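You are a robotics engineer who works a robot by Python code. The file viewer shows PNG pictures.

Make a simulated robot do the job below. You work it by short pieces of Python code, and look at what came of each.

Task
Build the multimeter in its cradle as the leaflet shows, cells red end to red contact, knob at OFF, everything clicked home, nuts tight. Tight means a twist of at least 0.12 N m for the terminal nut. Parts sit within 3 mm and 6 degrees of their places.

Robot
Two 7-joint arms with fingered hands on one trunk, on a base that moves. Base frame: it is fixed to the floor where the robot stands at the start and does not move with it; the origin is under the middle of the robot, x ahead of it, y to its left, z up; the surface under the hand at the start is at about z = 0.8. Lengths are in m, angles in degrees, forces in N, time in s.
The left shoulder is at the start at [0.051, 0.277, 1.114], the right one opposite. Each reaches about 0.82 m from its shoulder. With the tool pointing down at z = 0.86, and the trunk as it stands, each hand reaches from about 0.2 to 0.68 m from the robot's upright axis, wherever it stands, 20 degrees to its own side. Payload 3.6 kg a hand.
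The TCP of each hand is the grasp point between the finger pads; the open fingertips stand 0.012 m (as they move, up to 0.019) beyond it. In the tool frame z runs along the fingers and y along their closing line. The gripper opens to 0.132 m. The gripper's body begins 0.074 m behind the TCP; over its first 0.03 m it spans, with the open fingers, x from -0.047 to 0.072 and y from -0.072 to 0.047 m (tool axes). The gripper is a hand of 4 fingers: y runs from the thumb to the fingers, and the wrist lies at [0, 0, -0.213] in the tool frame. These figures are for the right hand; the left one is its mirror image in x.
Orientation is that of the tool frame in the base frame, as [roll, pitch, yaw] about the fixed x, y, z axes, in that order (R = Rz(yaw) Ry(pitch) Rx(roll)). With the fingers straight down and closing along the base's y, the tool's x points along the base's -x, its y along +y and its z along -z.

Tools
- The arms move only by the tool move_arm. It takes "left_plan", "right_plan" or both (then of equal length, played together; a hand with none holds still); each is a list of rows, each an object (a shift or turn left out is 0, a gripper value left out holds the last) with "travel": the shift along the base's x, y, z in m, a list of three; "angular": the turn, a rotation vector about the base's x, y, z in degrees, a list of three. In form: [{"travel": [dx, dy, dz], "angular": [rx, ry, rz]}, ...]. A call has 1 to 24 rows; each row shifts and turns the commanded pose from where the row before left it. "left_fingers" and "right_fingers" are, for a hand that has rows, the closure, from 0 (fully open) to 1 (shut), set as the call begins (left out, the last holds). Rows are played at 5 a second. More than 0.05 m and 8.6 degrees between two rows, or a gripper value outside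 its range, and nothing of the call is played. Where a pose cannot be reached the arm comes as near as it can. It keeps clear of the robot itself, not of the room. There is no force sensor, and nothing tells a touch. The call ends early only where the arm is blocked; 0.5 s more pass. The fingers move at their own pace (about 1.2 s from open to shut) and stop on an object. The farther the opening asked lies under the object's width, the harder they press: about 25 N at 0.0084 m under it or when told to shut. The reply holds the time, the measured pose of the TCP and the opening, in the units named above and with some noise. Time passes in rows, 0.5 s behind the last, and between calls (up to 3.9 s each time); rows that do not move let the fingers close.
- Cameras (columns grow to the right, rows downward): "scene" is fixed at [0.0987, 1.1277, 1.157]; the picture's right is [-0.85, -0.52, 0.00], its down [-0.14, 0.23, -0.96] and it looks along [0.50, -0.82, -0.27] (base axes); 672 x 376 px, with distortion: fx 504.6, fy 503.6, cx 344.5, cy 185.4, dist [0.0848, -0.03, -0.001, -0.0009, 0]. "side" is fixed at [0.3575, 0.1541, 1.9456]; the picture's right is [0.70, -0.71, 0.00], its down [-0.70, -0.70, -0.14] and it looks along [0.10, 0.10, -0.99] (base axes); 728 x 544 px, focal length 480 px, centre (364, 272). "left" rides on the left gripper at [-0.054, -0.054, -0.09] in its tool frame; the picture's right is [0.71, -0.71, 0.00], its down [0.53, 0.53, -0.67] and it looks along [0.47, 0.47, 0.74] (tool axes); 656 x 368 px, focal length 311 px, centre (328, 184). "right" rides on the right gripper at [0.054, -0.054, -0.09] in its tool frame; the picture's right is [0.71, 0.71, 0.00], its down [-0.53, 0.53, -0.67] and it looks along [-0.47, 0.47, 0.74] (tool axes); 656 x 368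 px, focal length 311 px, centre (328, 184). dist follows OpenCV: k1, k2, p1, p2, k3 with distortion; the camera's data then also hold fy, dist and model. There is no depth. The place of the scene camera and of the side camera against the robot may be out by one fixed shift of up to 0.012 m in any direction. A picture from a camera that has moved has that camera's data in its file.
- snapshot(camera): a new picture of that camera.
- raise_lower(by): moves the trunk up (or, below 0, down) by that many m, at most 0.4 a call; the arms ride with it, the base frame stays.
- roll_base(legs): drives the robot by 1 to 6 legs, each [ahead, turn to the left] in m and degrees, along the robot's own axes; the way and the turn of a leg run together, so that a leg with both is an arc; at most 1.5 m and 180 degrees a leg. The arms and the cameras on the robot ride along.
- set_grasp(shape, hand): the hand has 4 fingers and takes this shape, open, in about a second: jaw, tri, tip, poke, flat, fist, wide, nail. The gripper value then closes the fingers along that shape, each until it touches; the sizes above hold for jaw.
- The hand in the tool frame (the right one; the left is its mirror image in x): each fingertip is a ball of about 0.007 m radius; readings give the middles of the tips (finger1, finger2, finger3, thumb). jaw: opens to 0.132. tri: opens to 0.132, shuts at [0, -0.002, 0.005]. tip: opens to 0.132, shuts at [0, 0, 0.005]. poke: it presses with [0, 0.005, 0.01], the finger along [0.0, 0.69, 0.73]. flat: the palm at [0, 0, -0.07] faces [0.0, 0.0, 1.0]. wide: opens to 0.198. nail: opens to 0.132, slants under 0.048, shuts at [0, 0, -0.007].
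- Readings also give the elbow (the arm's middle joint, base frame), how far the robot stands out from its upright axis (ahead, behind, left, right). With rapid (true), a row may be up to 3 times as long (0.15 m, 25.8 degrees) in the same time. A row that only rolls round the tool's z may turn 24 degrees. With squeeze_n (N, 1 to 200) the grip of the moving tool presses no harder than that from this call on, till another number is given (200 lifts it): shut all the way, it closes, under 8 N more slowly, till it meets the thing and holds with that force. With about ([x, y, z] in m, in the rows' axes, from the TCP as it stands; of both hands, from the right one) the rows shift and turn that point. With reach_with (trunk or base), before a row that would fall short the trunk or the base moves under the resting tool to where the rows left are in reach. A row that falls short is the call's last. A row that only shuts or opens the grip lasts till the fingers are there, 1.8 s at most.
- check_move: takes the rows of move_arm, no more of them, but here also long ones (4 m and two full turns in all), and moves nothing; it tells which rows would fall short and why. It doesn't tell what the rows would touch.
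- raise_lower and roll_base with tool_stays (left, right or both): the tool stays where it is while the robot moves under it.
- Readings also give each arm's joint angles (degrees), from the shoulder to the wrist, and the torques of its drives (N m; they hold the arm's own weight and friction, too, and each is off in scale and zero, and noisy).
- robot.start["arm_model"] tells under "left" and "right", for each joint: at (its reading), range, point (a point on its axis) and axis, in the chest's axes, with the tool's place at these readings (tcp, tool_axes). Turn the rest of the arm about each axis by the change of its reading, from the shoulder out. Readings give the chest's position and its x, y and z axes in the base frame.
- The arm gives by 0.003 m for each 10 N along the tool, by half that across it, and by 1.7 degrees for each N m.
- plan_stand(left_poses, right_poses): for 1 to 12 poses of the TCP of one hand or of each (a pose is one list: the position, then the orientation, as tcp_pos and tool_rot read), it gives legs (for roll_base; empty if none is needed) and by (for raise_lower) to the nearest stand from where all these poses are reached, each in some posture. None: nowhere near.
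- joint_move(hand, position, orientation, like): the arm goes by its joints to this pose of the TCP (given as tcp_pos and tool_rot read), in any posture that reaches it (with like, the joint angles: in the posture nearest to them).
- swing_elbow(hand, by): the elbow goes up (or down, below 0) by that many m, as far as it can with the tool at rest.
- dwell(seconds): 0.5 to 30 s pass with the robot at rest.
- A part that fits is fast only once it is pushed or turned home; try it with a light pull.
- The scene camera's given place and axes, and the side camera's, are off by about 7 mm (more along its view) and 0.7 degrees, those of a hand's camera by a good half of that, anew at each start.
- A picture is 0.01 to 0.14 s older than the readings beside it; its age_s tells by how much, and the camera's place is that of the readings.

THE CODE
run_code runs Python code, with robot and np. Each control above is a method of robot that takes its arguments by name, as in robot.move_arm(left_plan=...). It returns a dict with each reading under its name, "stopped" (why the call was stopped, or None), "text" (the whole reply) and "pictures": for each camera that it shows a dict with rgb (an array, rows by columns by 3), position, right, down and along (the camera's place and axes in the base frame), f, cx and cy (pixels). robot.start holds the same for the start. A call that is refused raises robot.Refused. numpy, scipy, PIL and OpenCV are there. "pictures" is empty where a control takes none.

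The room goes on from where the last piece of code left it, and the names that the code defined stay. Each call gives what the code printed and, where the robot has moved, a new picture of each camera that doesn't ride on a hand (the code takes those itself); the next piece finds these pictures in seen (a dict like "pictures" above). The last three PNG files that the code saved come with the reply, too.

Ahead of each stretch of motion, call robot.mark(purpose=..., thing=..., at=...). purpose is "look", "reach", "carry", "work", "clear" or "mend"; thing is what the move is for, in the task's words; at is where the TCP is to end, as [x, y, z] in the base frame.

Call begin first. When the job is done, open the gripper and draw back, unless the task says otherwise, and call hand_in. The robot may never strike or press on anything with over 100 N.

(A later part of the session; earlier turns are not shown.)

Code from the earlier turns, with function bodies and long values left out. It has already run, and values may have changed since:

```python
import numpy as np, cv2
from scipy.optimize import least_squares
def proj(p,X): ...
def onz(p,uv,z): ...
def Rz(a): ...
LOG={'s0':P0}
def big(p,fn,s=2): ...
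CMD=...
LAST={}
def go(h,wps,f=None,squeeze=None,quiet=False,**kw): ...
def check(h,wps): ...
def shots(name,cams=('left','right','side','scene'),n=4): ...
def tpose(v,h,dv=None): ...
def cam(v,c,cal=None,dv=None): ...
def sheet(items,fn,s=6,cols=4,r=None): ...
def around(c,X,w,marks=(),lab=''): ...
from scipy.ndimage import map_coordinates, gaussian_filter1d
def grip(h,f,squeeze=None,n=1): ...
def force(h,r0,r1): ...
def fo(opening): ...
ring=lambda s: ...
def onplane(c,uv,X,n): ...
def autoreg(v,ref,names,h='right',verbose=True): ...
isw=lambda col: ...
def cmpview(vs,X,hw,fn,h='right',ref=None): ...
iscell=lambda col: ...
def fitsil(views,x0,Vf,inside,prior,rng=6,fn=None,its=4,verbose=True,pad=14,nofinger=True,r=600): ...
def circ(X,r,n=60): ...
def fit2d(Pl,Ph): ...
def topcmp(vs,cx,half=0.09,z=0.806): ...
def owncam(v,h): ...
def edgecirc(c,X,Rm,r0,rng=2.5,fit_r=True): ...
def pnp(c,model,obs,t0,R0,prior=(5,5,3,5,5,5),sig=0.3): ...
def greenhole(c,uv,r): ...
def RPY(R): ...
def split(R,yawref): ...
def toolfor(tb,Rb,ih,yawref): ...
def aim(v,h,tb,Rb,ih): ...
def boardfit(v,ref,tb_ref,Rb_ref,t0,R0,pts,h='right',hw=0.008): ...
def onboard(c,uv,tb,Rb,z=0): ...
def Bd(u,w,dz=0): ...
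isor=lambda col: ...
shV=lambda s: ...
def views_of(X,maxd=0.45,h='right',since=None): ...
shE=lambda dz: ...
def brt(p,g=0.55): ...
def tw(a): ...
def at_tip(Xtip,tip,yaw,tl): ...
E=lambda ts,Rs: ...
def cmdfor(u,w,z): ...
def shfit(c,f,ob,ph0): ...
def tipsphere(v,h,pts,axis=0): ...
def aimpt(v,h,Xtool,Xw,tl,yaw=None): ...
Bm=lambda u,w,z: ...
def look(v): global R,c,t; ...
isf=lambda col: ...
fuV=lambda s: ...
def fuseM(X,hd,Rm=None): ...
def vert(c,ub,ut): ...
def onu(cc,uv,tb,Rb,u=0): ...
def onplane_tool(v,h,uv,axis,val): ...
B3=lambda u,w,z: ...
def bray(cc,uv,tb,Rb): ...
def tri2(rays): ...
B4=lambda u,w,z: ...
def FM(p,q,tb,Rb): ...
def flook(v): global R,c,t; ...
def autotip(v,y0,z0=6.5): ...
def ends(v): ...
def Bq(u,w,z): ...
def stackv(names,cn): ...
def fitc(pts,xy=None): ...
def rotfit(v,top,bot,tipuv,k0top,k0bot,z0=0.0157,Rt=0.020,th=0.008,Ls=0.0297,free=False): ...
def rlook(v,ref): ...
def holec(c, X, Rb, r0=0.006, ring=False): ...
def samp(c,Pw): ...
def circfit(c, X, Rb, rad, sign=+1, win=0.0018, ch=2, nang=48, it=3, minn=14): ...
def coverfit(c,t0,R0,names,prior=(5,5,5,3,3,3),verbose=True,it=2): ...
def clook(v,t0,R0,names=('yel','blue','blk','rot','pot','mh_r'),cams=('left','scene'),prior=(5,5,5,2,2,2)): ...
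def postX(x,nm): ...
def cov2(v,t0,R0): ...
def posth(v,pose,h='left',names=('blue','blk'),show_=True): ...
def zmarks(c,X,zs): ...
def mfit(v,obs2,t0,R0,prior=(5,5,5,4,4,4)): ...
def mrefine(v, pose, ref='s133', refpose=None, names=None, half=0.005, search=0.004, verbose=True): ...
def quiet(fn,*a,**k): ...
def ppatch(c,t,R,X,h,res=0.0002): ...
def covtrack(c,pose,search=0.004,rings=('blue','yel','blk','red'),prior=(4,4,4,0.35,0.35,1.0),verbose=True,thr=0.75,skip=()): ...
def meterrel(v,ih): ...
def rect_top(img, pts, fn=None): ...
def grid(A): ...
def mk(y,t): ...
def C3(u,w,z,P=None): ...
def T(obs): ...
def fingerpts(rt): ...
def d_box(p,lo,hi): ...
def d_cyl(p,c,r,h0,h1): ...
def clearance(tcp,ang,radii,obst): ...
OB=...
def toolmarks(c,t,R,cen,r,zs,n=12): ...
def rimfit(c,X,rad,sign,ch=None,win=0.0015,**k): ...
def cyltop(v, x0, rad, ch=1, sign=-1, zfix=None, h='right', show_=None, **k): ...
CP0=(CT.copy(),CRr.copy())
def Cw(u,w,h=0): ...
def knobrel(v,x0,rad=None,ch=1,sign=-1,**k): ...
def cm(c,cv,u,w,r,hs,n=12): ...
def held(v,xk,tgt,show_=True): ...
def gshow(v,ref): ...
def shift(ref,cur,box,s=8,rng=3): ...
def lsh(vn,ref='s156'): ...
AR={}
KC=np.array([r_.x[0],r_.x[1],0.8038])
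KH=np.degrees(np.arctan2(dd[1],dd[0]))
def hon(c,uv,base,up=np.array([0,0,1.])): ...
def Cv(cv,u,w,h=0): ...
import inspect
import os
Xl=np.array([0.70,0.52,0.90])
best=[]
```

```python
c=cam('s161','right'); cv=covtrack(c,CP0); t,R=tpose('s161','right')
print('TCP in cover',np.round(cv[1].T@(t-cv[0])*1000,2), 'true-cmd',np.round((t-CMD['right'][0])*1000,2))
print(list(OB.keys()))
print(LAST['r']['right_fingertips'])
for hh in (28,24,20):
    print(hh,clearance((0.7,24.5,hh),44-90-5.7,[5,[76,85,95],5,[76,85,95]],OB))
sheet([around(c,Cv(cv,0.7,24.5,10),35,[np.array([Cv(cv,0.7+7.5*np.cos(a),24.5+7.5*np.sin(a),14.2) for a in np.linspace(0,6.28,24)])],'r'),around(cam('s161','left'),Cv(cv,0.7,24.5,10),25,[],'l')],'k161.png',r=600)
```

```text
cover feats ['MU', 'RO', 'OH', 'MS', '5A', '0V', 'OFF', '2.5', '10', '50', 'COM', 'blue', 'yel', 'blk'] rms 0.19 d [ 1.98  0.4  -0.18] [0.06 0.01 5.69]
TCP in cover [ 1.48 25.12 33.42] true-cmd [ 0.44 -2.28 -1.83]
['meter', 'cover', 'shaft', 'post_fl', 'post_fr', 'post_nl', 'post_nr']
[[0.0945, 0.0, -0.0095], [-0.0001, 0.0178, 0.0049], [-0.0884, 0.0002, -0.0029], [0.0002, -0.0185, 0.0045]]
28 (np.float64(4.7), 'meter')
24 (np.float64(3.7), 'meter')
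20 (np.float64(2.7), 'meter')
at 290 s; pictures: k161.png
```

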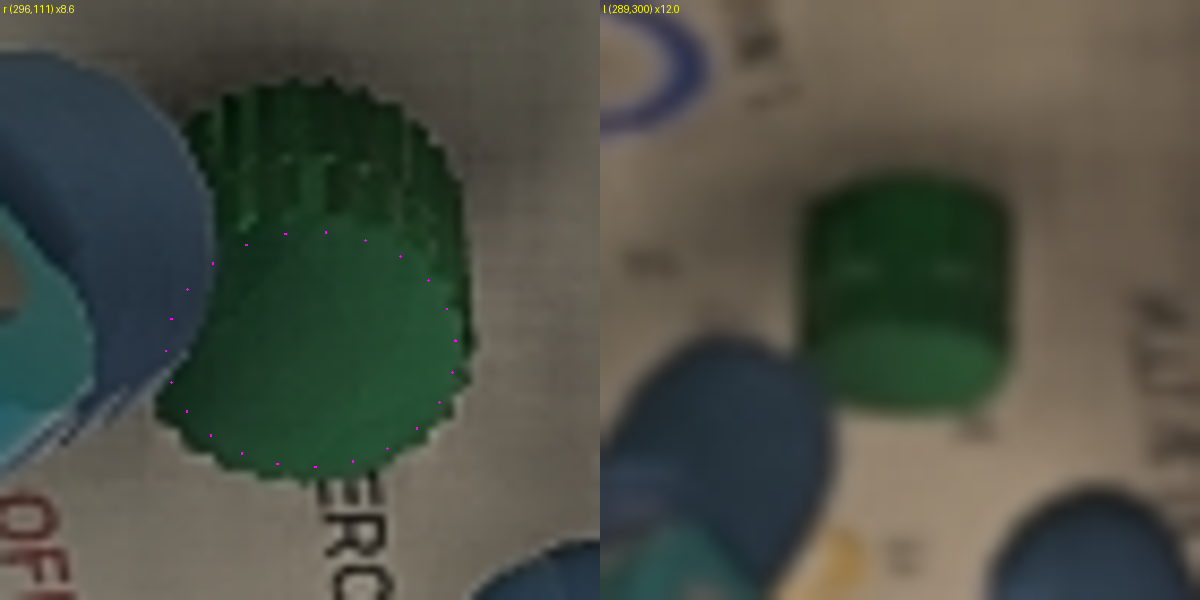

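```python
p0=CMD['right'][0].copy(); pP=p0+np.array([-0.0005,-0.0005,0])
robot.mark(purpose='work',thing='green knob',at=list(pP+[0,0,-0.017]))
r=go('right',[(pP+[0,0,-0.003],44)],f=1.0,squeeze=25,n=2); r0=LAST['r']; print(r0['right_fingertips'])
shots('s162',['right','left'])
r=go('right',[(pP+[0,0,-0.012],44)],v=0.004); print(force('right',r0,r)[:2], r['right_fingertips'])
shots('s163',['right','left'])
for v in ('s162','s163'):
    c=cam(v,'right'); cv=covtrack(c,CP0); t,R=tpose(v,'right')
    print('TCP in cover',np.round(cv[1].T@(t-cv[0])*1000,2), 'true-cmd',np.round((t-LOG[v]['cmd']['right'][0])*1000,2))
sheet([around(cam(v,'right'),Cv(cv,0.7,24.5,10),45,[],v) for v in ('s162','s163')]+[around(cam(v,'left'),Cv(cv,0.7,24.5,10),25,[],v) for v in ('s162','s163')],'k163.png',r=500,cols=2)
```

```text
t 290.8 right cmd [0.4612 0.2557 0.8827] 44.0 read-cmd mm [ 0.7 -2.5 -2.5] rot [180.0, 0.2, 44.1] open 0.0 q [74.4, 26.0, -70.1, 101.0, 76.7, -92.5, 149.4]
[[0.0948, -0.0004, -0.008], [-0.0005, 0.0084, 0.0061], [-0.0929, 0.0, -0.0061], [-0.0005, -0.006, 0.0055]]
t 292.1 right cmd [0.4612 0.2557 0.8737] 44.0 read-cmd mm [ 0.5 -1.6  4.4] rot [179.9, 0.1, 44.1] open 0.0 q [74.1, 25.7, -70.4, 100.6, 76.1, -92.2, 149.2]
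(np.float64(9.3), array([ 1.4, -5. , 11.4])) [[0.0801, 0.0002, 0.0019], [-0.0005, 0.004, 0.0049], [-0.0825, -0.0001, 0.0011], [0.0, -0.0024, 0.005]]
cover feats ['MU', '5A', '1000', '0V', '2.5', '10', 'x100', 'x1k', '500m', '50m', 'COM', 'blue', 'yel', 'blk'] rms 0.2 d [ 2.02 -0.31 -0.6 ] [0.03 0.04 5.73]
TCP in cover [ 1.02 25.52 30.58] true-cmd [ 0.48 -2.12 -2.1 ]
cover feats ['MU', '5A', '1000', '0V', 'x10', 'x100', 'x1k', '500m', '50m', 'COM', 'blue', 'yel', 'blk'] rms 0.18 d [1.66 0.52 0.61] [0.03 0.05 5.7 ]
TCP in cover [ 1.65 25.46 26.74] true-cmd [ 0.76 -1.29  4.26]
at 292 s; pictures: scene, side, k163.png
```

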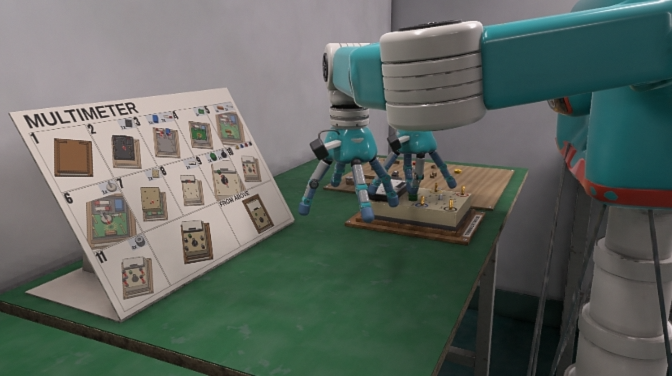

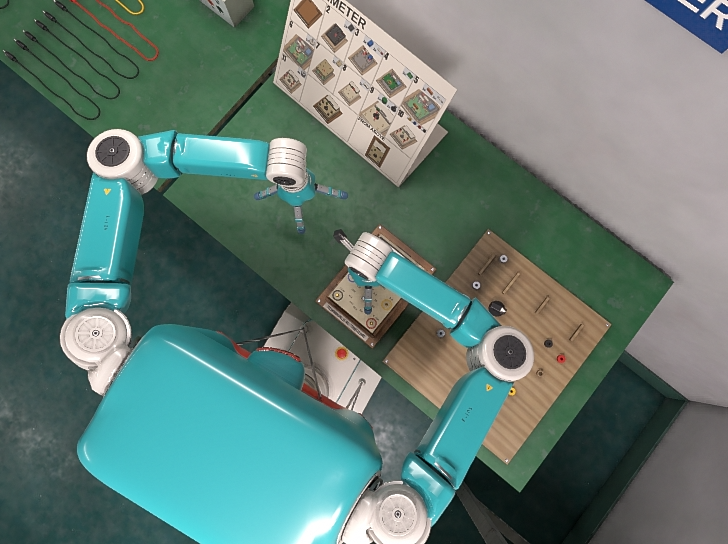

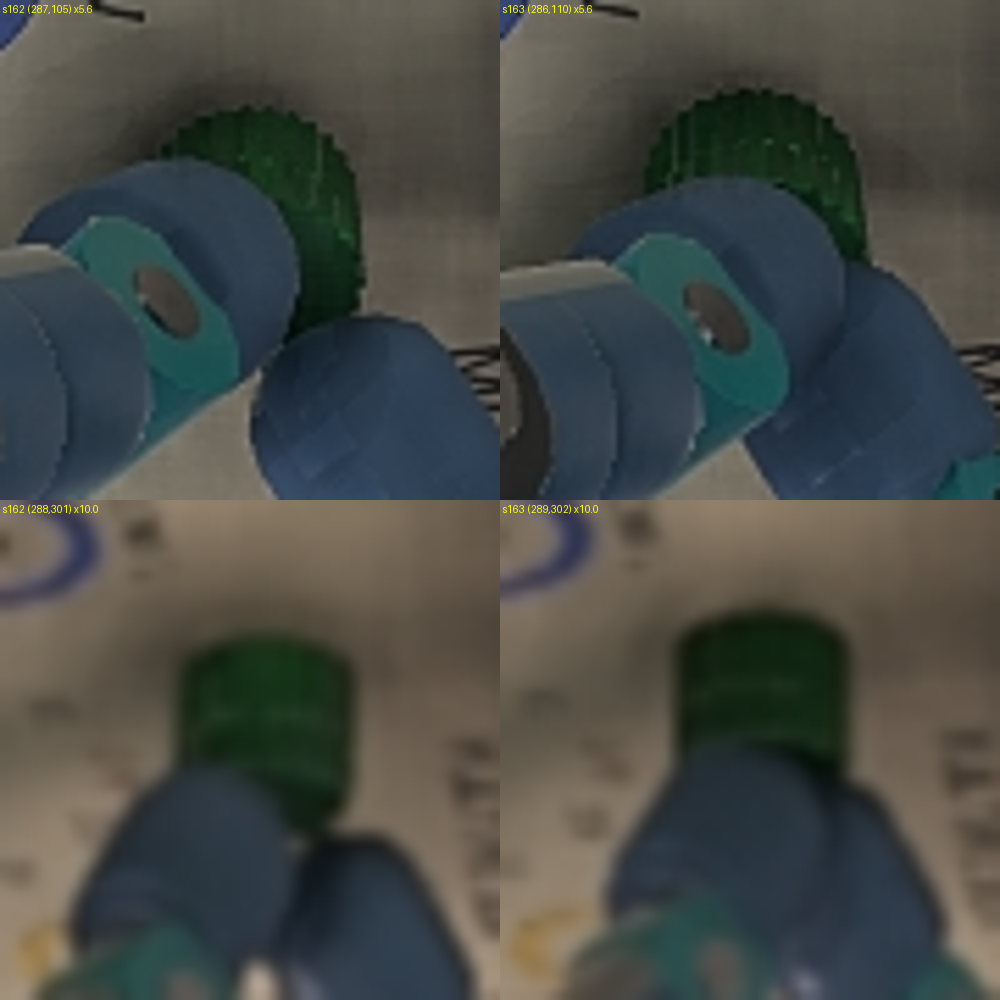

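```python
def rimprof(v,h,ctr=(0.7,24.5),rad=8.3,hs=np.arange(-3,12,0.1),cv=None):
    c=cam(v,h); cv=cv or covtrack(c,CP0,verbose=False)
    d=cv[1].T@(c['position']-cv[0])*1000; a0=np.arctan2(d[1]-ctr[1],d[0]-ctr[0])
    A=a0+np.radians(np.linspace(-30,30,41))
    P=np.array([[Cv(cv,ctr[0]+rad*np.cos(a),ctr[1]+rad*np.sin(a),z) for a in A] for z in hs])
    val,ok=samp(c,P); g=(val[...,1]-val[...,0]).mean(1); rr=val[...,0].mean(1)
    dr=np.gradient(gaussian_filter1d(rr,2)); k=dr[5:60].argmin()+5
    return hs[k],val
for v in ('s161','s162','s163'):
    print(v,'right',round(rimprof(v,'right')[0],2))
cvL=covtrack(cam('s161','right'),CP0,verbose=False)
for v in ('s161','s162','s163'):
    print(v,'left',round(rimprof(v,'left',cv=cvL,hs=np.arange(-5,12,0.1))[0],2))
sheet([(cam(v,'left'),(280,290,350,360),[],v) for v in ('s161','s162','s163')],'k163b.png',r=500,cols=3)
```

```text
s161 right 1.0
s162 right 0.8
s163 right -1.4
s161 left 0.9
s162 left -1.3
s163 left 0.1
at 292 s; pictures: k163b.png
```

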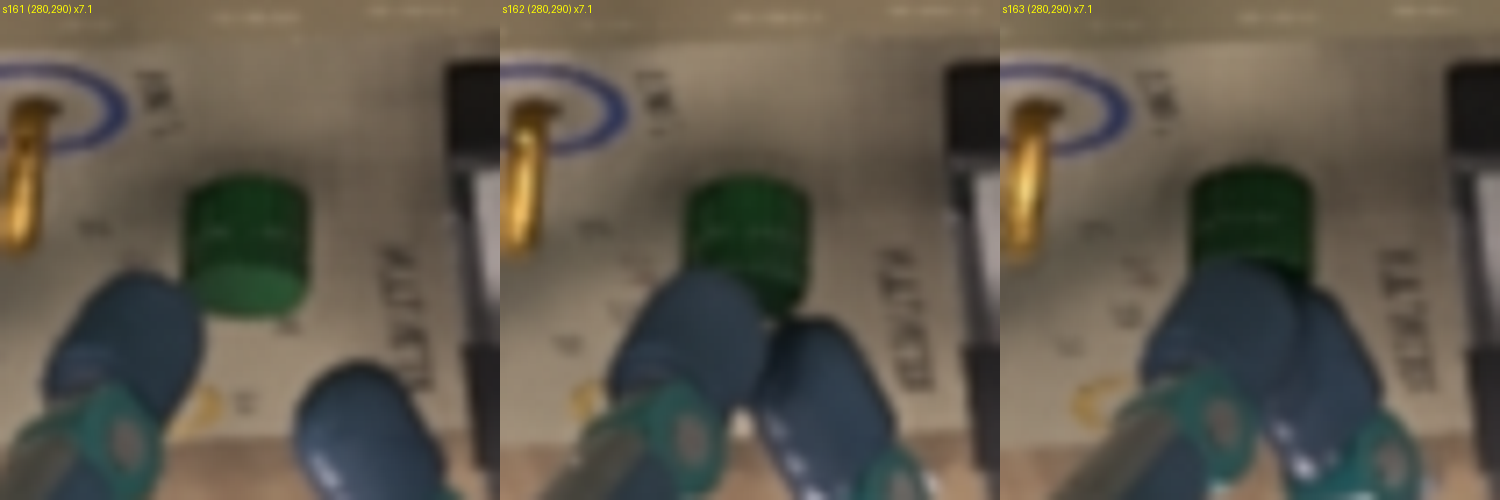

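```python
r=go('right',[(pP+[0,0,-0.0165],44)],v=0.004); print(force('right',r0,r)[:2], r['right_fingertips'])
shots('s164',['right','left'])
print('rim',rimprof('s164','right')[0])
r=go('right',[(pP+[0,0,-0.003],44)],v=0.008)
shots('s165',['right','left'])
print('rim',rimprof('s165','right')[0])
for v in ('s164','s165'):
    c=cam(v,'right'); cv=covtrack(c,CP0); t,R=tpose(v,'right')
    print('TCP in cover',np.round(cv[1].T@(t-cv[0])*1000,2), 'true-cmd',np.round((t-LOG[v]['cmd']['right'][0])*1000,2))
sheet([(cam(v,'left'),(280,290,350,360),[],v) for v in ('s162','s164','s165')]+[around(cam(v,'right'),Cv(cv,0.7,24.5,10),45,[],v) for v in ('s162','s164','s165')],'k165.png',r=500,cols=3)
```

```text
t 292.7 right cmd [0.4612 0.2557 0.8692] 44.0 read-cmd mm [ 0.4 -1.6  8.7] rot [179.6, -0.1, 44.0] open 0.0 q [74.0, 25.7, -70.4, 100.7, 75.8, -92.2, 149.3]
(np.float64(20.9), array([ 3. , -6. , 23.1])) [[0.0773, -0.0003, 0.0029], [-0.0005, 0.004, 0.0049], [-0.0814, 0.0006, 0.002], [-0.0001, -0.0018, 0.0037]]
rim -1.4999999999999987
t 293.5 right cmd [0.4612 0.2557 0.8827] 44.0 read-cmd mm [ 0.9 -2.1 -2.3] rot [179.8, 0.2, 44.1] open 0.0 q [75.4, 26.4, -70.9, 101.4, 77.5, -91.8, 149.8]
rim -0.5999999999999979
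cover feats ['MU', '5A', '1000', '0V', 'x10', 'x100', 'x1k', '500m', '50m', 'COM', 'blue', 'blk'] rms 0.16 d [1.62 0.29 0.31] [ 0.01 -0.06  5.75]
TCP in cover [ 1.56 25.37 26.53] true-cmd [ 0.57 -1.6   8.25]
cover feats ['MU', '5A', '1000', '0V', 'x10', 'x100', 'x1k', '500m', '50m', 'COM', 'blue', 'yel', 'blk'] rms 0.19 d [2.3  1.45 0.29] [ 0.06 -0.02  5.78]
TCP in cover [ 0.38 24.61 30.11] true-cmd [ 0.16 -1.36 -1.67]
at 293 s; pictures: scene, side, k165.png
```

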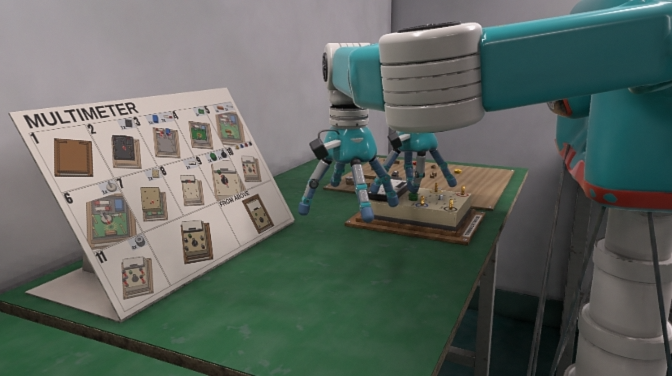

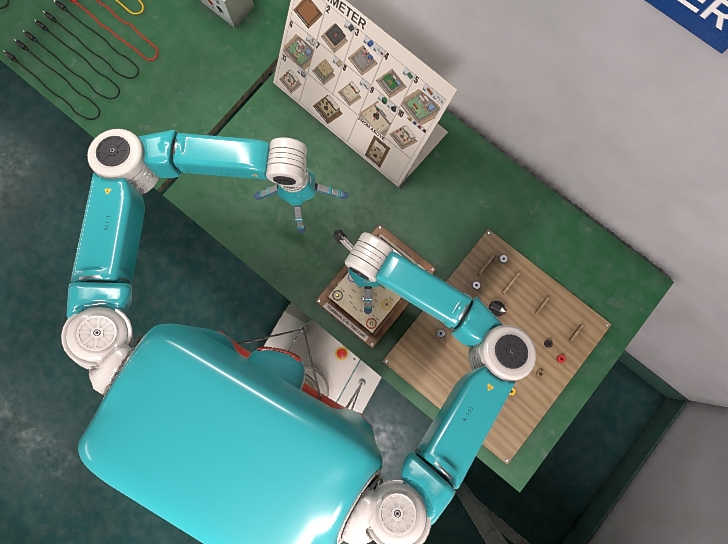

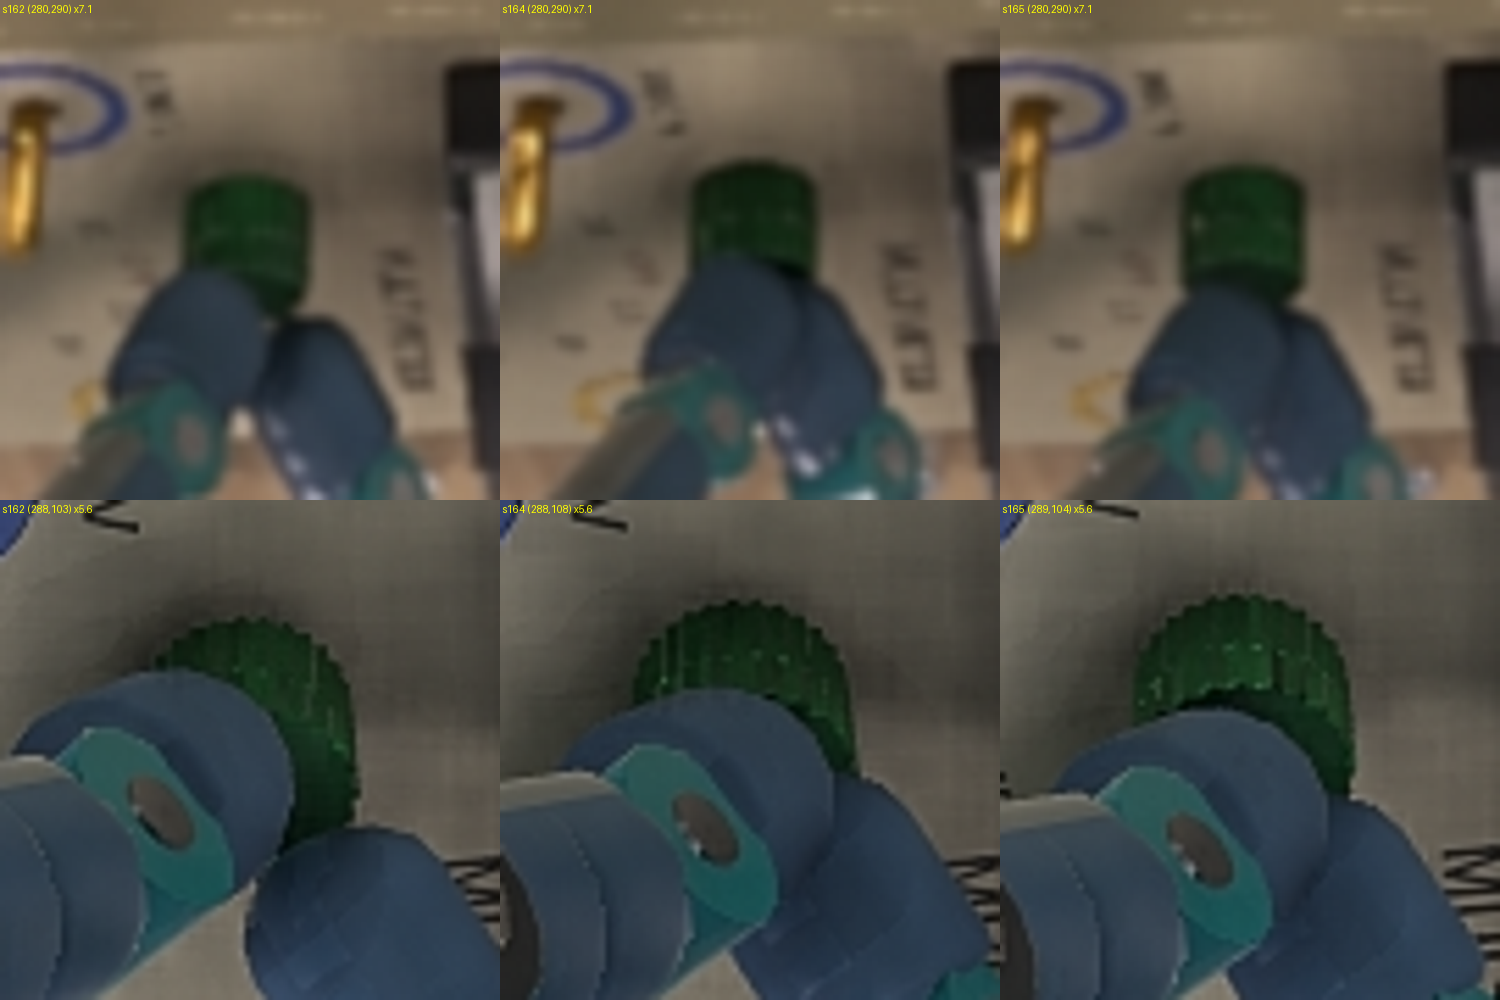

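```python
shots('s165b',['right','left','scene'],n=8)
def subshift(a,b,box,ch=None):
    x0,y0,x1,y1=box
    A=a['rgb'].astype(float); B=b['rgb'].astype(float)
    f=(lambda I:I.mean(-1)) if ch is None else ch
    A=f(A);B=f(B); yy,xx=np.mgrid[y0:y1,x0:x1]
    from scipy.ndimage import map_coordinates as mc
    def res(p): 
        s=mc(B,[yy+p[1],xx+p[0]],order=3); return ((s*p[2]+p[3])-A[y0:y1,x0:x1]).ravel()
    o=least_squares(res,[0,0,1,0],diff_step=None,x_scale=[1,1,.1,10]); return o.x[:2]
L0=cam('s161','left'); L1=cam('s165b','left')
red=lambda I:I[...,0]
for nm,box in dict(ring=(278,296,300,312),meter=(340,295,352,312),rim=(302,311,328,320),post=(280,312,290,328),shaft=(264,324,278,342)).items():
    print(nm,np.round(subshift(L0,L1,box,red),2))
X=Cv(cv,0.7,24.5+8.3,0)
for c in (L1,cam('s165b','right')):
    print('px per mm u,w,h',[np.round(proj(c,X+cv[1][:,k]*0.001)-proj(c,X),2) for k in range(3)])
print([ (v,round(rimprof(v,'right')[0],2)) for v in ('s160','s161','s162','s165','s165b')])
sheet([(c,(250,285,350,368),[],'') for c in (L0,L1)]+[around(cam(v,'scene'),Cv(cv,0.7,24.5,7),20,[],v) for v in ('s161','s165b')],'k165b.png',r=600,cols=2)
```

```text
ring [-0.03 -0.23]
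meter [-0.18 -0.03]
rim [-0.38 -1.03]
post [0.06 0.31]
shaft [-0.12 -0.  ]
px per mm u,w,h [array([ 1.02, -0.04]), array([-0.12, -0.47]), array([-0.03,  1.  ])]
px per mm u,w,h [array([ 2.21, -0.22]), array([-0.23, -1.94]), array([0.03, 1.17])]
[('s160', np.float64(1.0)), ('s161', np.float64(1.0)), ('s162', np.float64(0.8)), ('s165', np.float64(-0.6)), ('s165b', np.float64(-0.7))]
at 293 s; pictures: k165b.png
```

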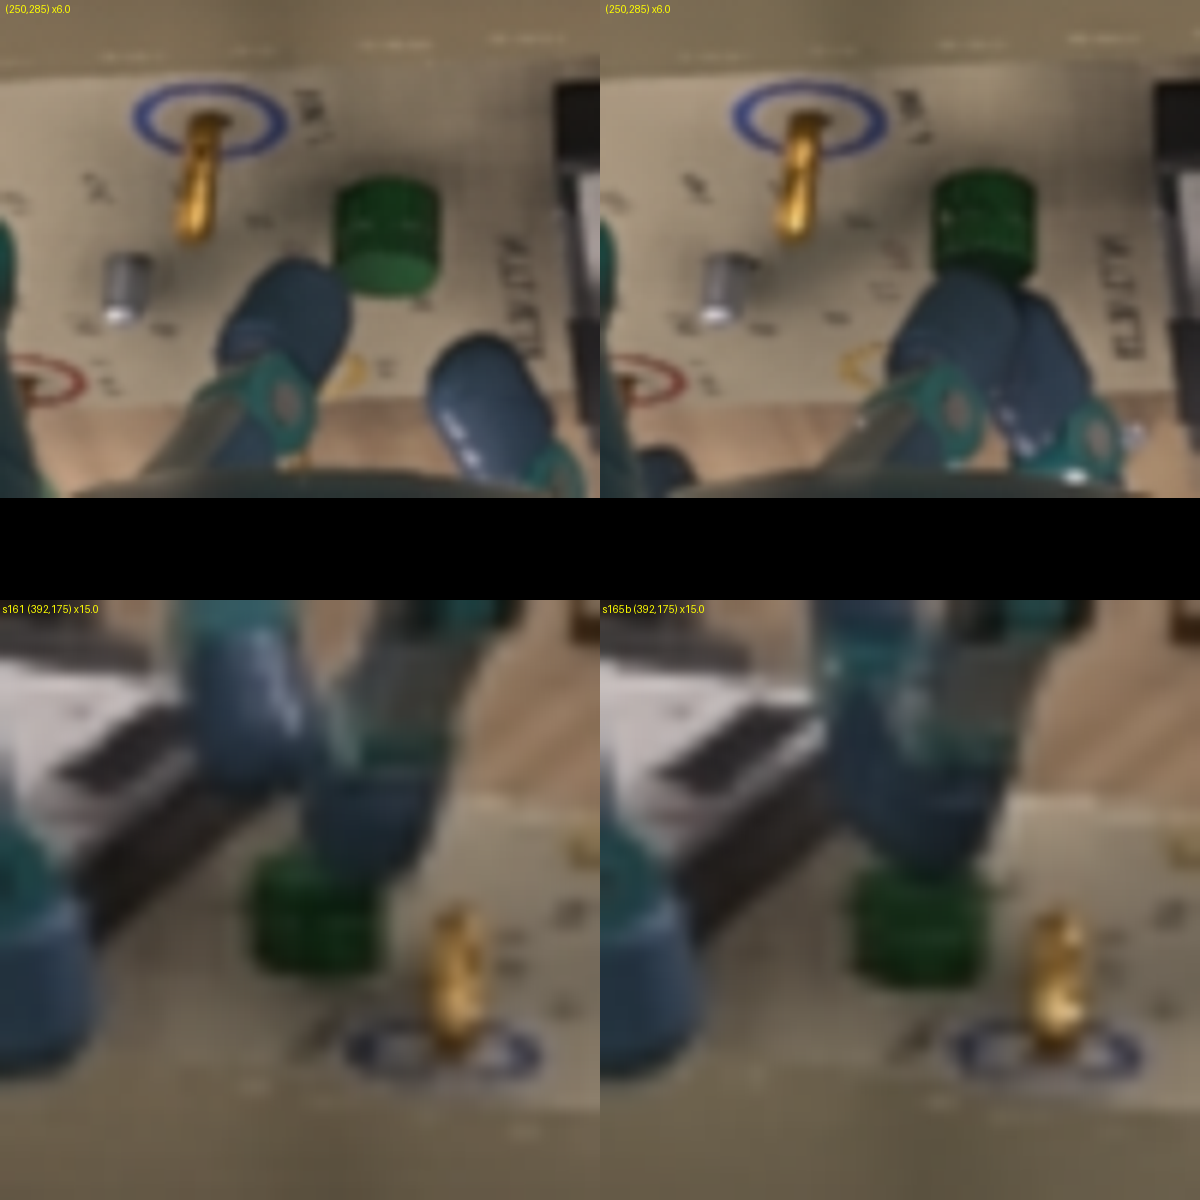

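```python
print(KC,KH)
pH=np.array([KC[0],KC[1],0.868])
wps=[(CMD['right'][0]+[0,-0.004,0.022],44),(np.array([0.56,0.10,0.905]),28),(pH,17)]
print(check('right',wps))
robot.mark(purpose='reach',thing='black knob',at=[float(KC[0]),float(KC[1]),0.8245])
r=go('right',wps,f=0.0,blend=0.03)
LAST['r']=robot.set_grasp(shape='jaw',hand='right')
shots('s166')
big(cam('s166','right'),'a166.png',2)
sheet([(cam('s166','left'),(240,225,440,368),[],'l')],'b166.png',s=5)
```

```text
[ 0.6254 -0.0127  0.8038] -73.07497590464035
every row is in reach
t 295.9 right cmd [ 0.6254 -0.0127  0.868 ] 17.0 read-cmd mm [ 1.3 -2.1 -2.2] rot [-180.0, 0.2, 16.8] open 0.1301 q [59.6, 65.1, -61.8, 97.5, 82.3, -83.9, 132.8]
at 297 s; pictures: scene, side, a166.png, b166.png
```

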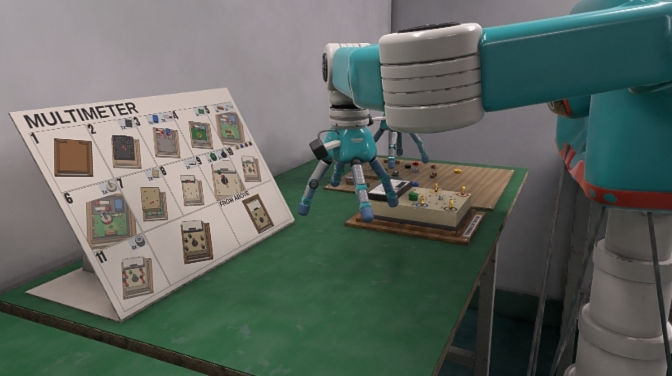

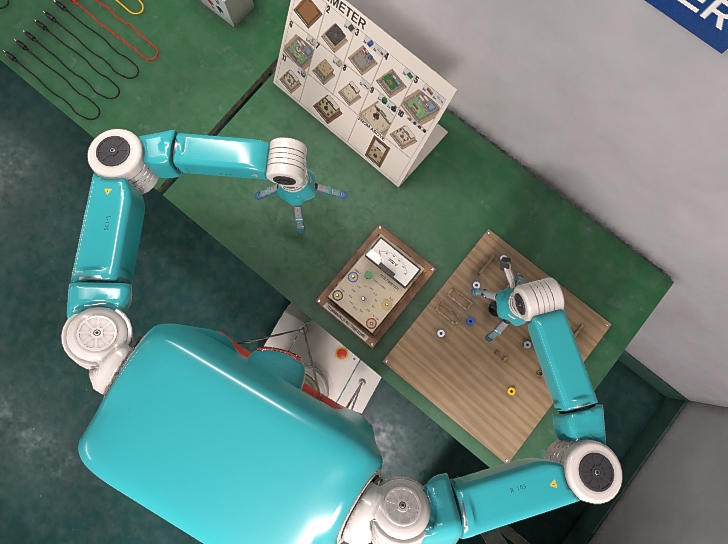

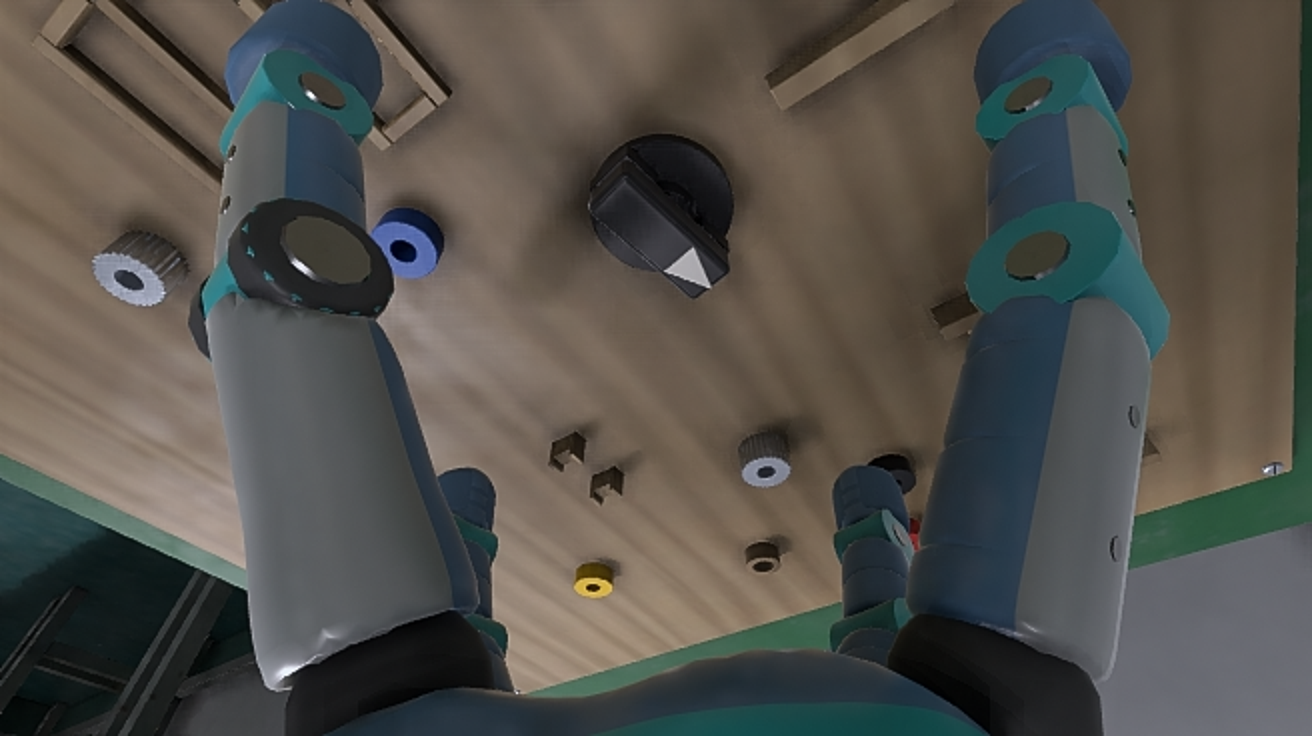

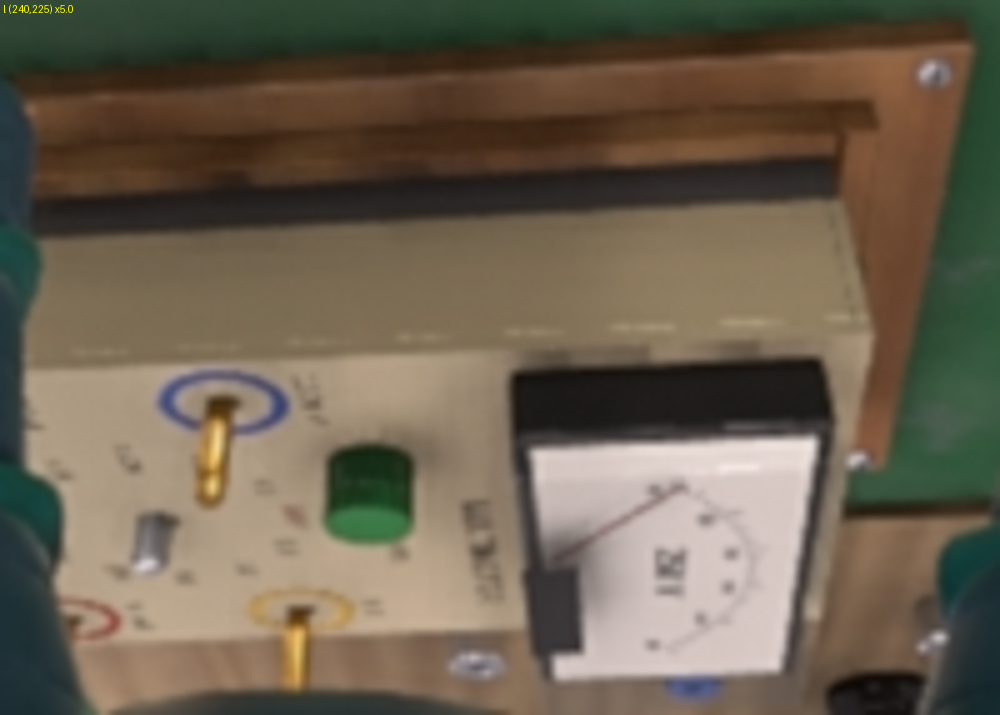

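```python
c=cam('s166','right'); t,R=tpose('s166','right'); print('true-cmd',np.round((t-CMD['right'][0])*1000,2))
print(AR)
Rk=Rz(KH); 
o=circfit(c,np.array([KC[0],KC[1],0.8038+0.0047]),np.eye(3),0.0188,+1,ch=0,win=0.003); print(o)
def knobmarks(tk,Rk):
    a=np.linspace(0,2*np.pi,48,endpoint=False)
    P=[np.c_[18.8*np.cos(a),18.8*np.sin(a),0*a],np.c_[18.8*np.cos(a),18.8*np.sin(a),0*a+4.7]]
    P=[tk+(p/1000)@Rk.T for p in P]
    for q in ([18.3,0,21.6],[5.4,5,21.6],[5.4,-5,21.6],[0,0,21.6]): P.append(tk+Rk@np.array(q)/1000)
    return P
cb=dict(c); cb['rgb']=(255*(c['rgb']/255.)**0.55).astype(np.uint8)
sheet([around(cb,KC+[0,0,0.01],50,knobmarks(KC,Rk),'k')],'k166.png',r=1000)
L2=cam('s166','left')
print('green top shift',subshift(L0,L2,(304,326,324,337),red),'rim',subshift(L0,L2,(302,311,328,320),red),'ring',subshift(L0,L2,(278,296,300,312),red),'meter',subshift(L0,L2,(340,295,352,312),red))
```

```text
true-cmd [ 0.87 -1.57 -1.84]
{'tip': array([ 0.6309, -0.0301,  0.8254]), 'b1': array([ 0.6224, -0.0194,  0.8256]), 'b2': array([ 0.632 , -0.0163,  0.8254])}
(array([ 0.6263, -0.0113,  0.8085]), np.float64(0.019431286267484322), 0.22032785093613338, 41)
green top shift [ 0.0245 -0.6436] rim [ 0.1191 -0.4879] ring [-0.4129  0.4203] meter [0.2311 0.1523]
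at 297 s; pictures: k166.png
```

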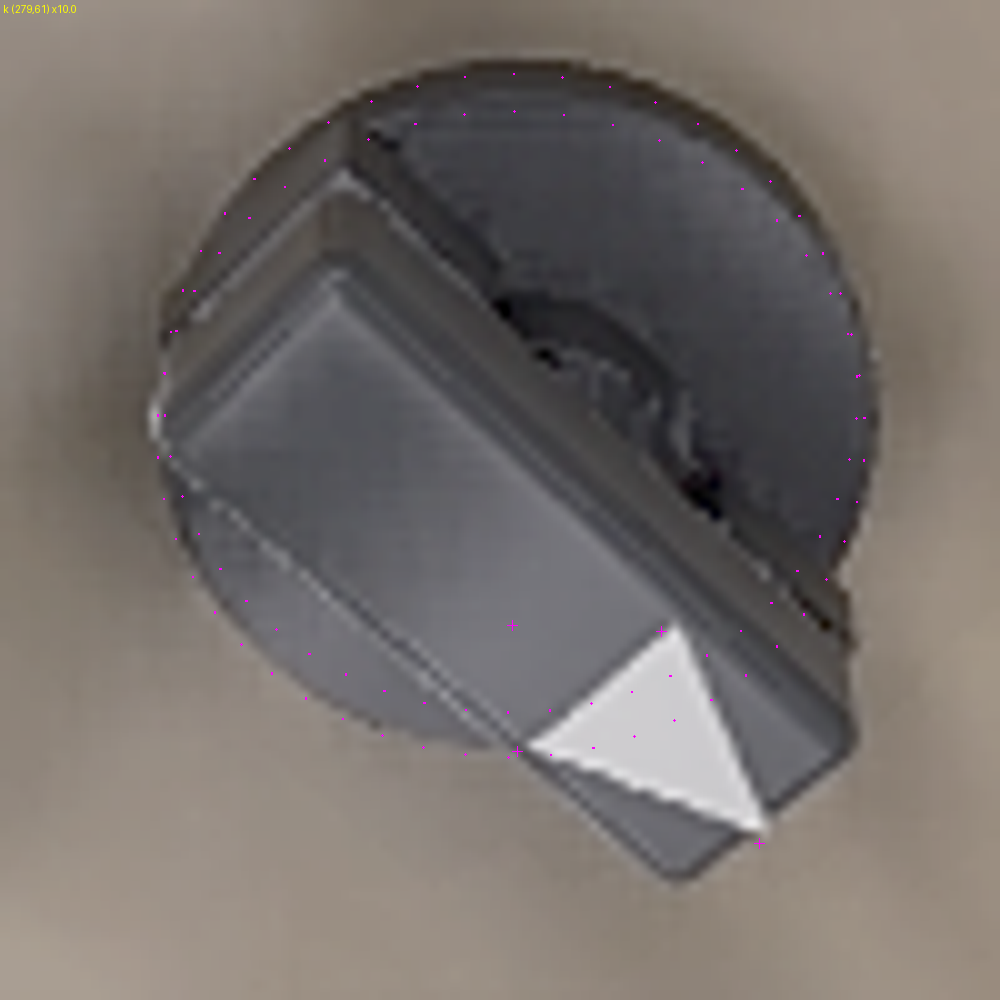

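```python
KC2=np.array([0.6260,-0.0122,0.8038])
sheet([(cb,(370,10,420,70),[],'rail')],'r166.png',s=12)
for uv in [(383.5,39.2),(390.2,54.2)]:
    X=onz(c,uv,0.8142); print(uv,X,np.round(Rz(17).T@(X-KC2)*1000,1))
print(np.round(fingerpts(30)[::3],1))
```

```text
(383.5, 39.2) [0.6629 0.0079 0.8142] [41.2  8.4 10.4]
(390.2, 54.2) [0.6633 0.0003 0.8142] [39.3  1.1 10.4]
[[ 30.    7.    8.6]
 [ 34.7  -3.4   9.4]
 [ 40.5 -15.4   9.8]
 [ 48.7 -30.5  10.7]]
at 297 s; pictures: r166.png
```

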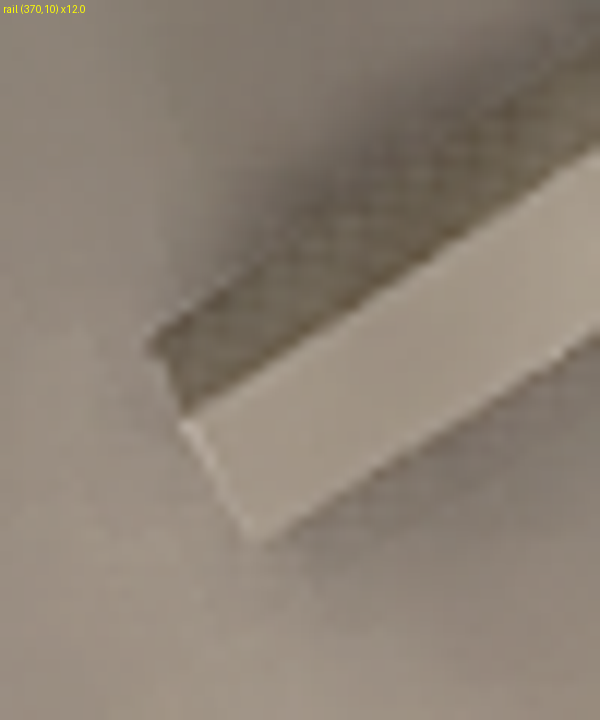

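```python
pG=np.array([0.6251,-0.0106,0.8281])
robot.mark(purpose='reach',thing='black knob',at=list(pG))
r=go('right',[(pG,17)],f=fo(0.047),n=8); print(r['right_fingertips'])
shots('s167',['right'])
c=cam('s167','right'); t,R=tpose('s167','right'); print('true',t,np.round((t-KC2)*1000,1))
cb=dict(c); cb['rgb']=(255*(c['rgb']/255.)**0.55).astype(np.uint8)
sheet([around(cb,KC2+[0,0,0.01],110,knobmarks(KC2,Rk)+[t+R@np.array([0,0,0.001])],'k')],'k167.png',r=1000)
```

```text
t 298.8 right cmd [ 0.6251 -0.0106  0.8281] 17.0 read-cmd mm [ 0.9 -1.1 -1. ] rot [179.9, 0.2, 16.9] open 0.0459 q [57.4, 62.7, -64.7, 95.3, 79.4, -79.7, 132.7]
[[0.0298, -0.0006, 0.0049], [0.0005, 0.0302, 0.0049], [-0.0307, -0.0006, 0.0055], [0.001, -0.0294, 0.0052]]
true [ 0.6253 -0.0124  0.8271] [-0.7 -0.2 23.3]
at 299 s; pictures: scene, side, k167.png
```

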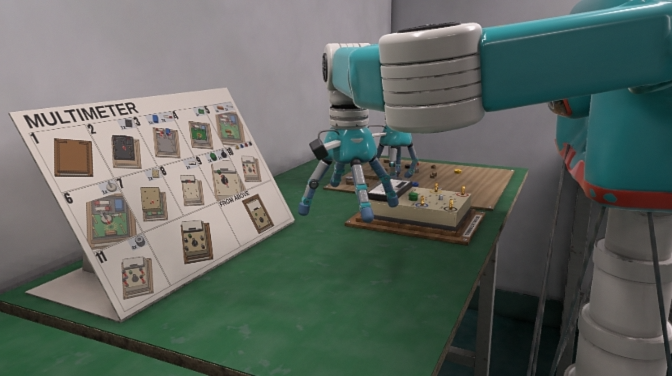

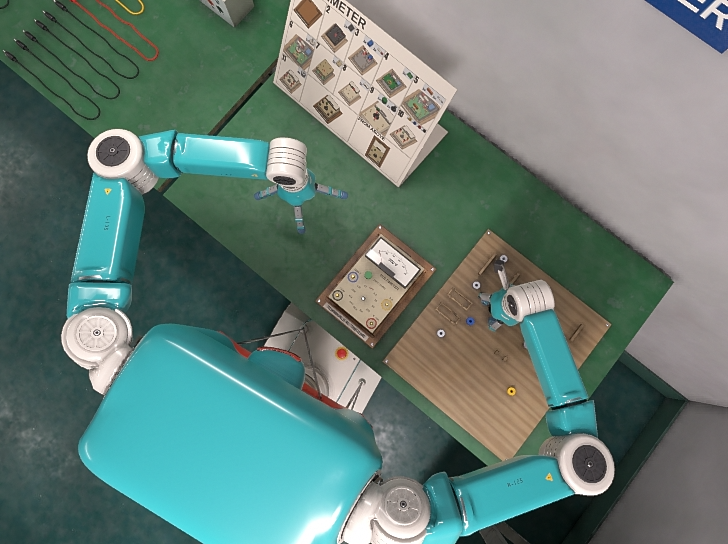

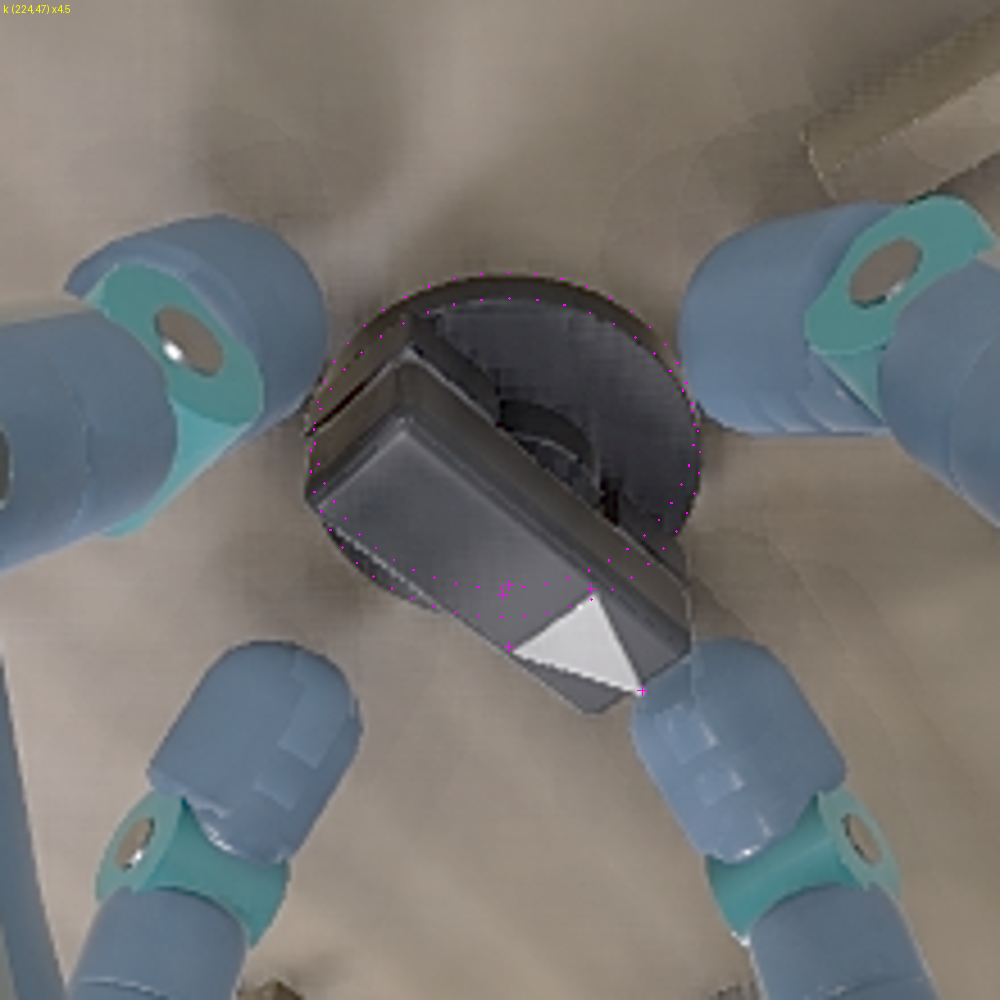

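```python
pG2=pG+[0.0003,0,-0.0025]
r=go('right',[(pG2,17)],n=1)
r=grip('right',1.0,12)
shots('s168',['right'])
c=cam('s168','right'); t,R=tpose('s168','right'); print('true',t,np.round((t-KC2)*1000,1))
cb=dict(c); cb['rgb']=(255*(c['rgb']/255.)**0.55).astype(np.uint8)
sheet([around(cb,KC2+[0,0,0.01],110,knobmarks(KC2,Rk)+[t+R@np.array([0,0,0.001])],'k')],'k168.png',r=1000)
```

```text
t 299.5 right cmd [ 0.6254 -0.0106  0.8256] 17.0 read-cmd mm [ 0.1 -2.4 -1.8] rot [179.9, 0.2, 16.9] open 0.046 q [57.2, 62.4, -64.8, 94.8, 79.1, -79.4, 132.5]
t 300.6 right cmd [ 0.6254 -0.0106  0.8256] 17.0 read-cmd mm [ 0.2 -2.7 -1.4] rot [179.9, 0.2, 16.9] open 0.0308 q [57.2, 62.5, -64.8, 94.9, 79.1, -79.4, 132.5]
tips [[0.0206, 0.0004, 0.0061], [-0.0001, 0.0251, 0.0064], [-0.0198, -0.0004, 0.0061], [0.0, -0.0242, 0.0054]]
true [ 0.6256 -0.0132  0.8246] [-0.4 -1.  20.8]
at 301 s; pictures: scene, side, k168.png
```

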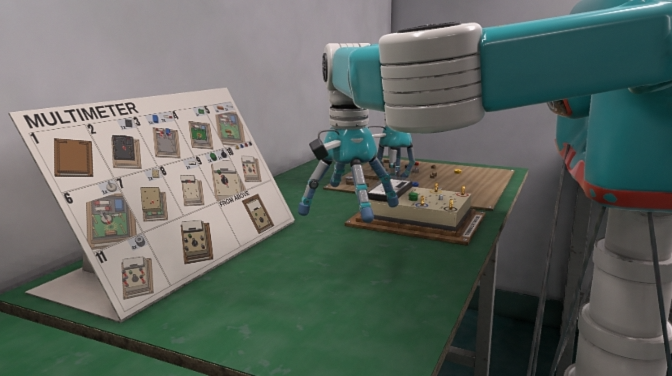

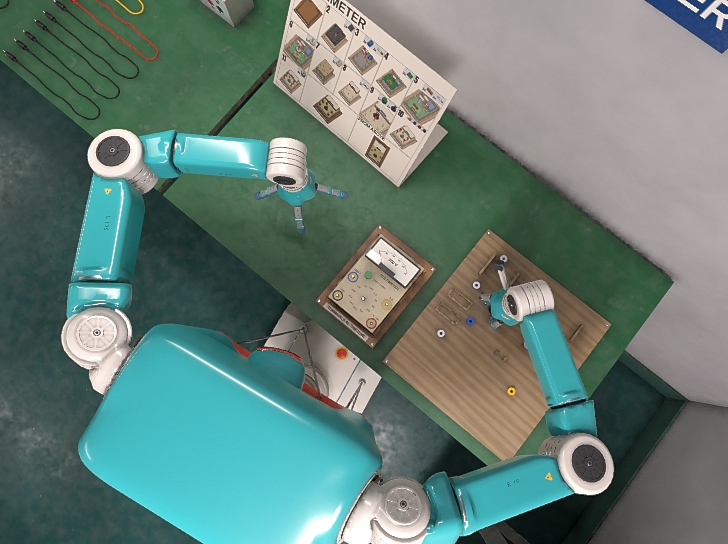

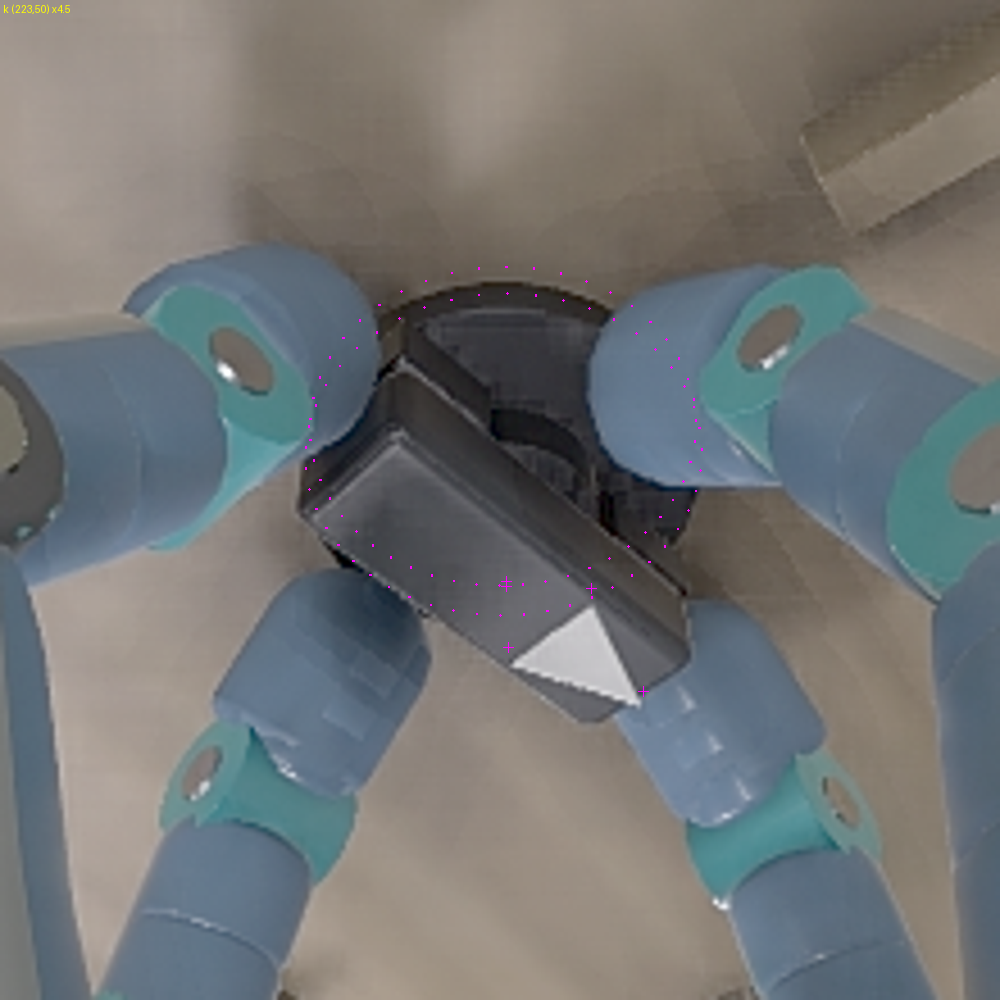

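```python
CPn=covtrack(cam('s165b','right'),CP0); S0=Cv(CPn,-48,0,0); print(S0)
pV=np.array([S0[0]+0.016,S0[1]-0.020,0.903])
wps=[(pG2+[0,0,0.03],17),(np.array([0.58,0.045,0.905]),35),(pV,95.7)]
print(check('right',wps))
robot.mark(purpose='carry',thing='black knob',at=[float(S0[0]),float(S0[1]),0.873])
r=go('right',wps,blend=0.03)
shots('s169'); print(r['right_fingertips'])
big(cam('s169','right'),'a169.png',2)
```

```text
cover feats ['MU', '5A', '1000', '0V', 'x10', 'x100', 'x1k', '500m', '50m', 'COM', 'blue', 'yel', 'blk'] rms 0.19 d [2.3  1.44 0.29] [ 0.05 -0.02  5.78]
[0.4157 0.225  0.8509]
every row is in reach
t 303.5 right cmd [0.4317 0.205  0.903 ] 95.7 read-cmd mm [ 1.3 -1.9 -0.5] rot [180.0, 0.3, 95.6] open 0.0308 q [74.7, 34.7, -70.1, 116.5, 80.0, -93.1, 105.4]
[[0.0188, -0.0003, 0.0062], [-0.001, 0.0228, 0.0046], [-0.0198, -0.0004, 0.0061], [0.0007, -0.0238, 0.0056]]
at 303 s; pictures: scene, side, a169.png
```

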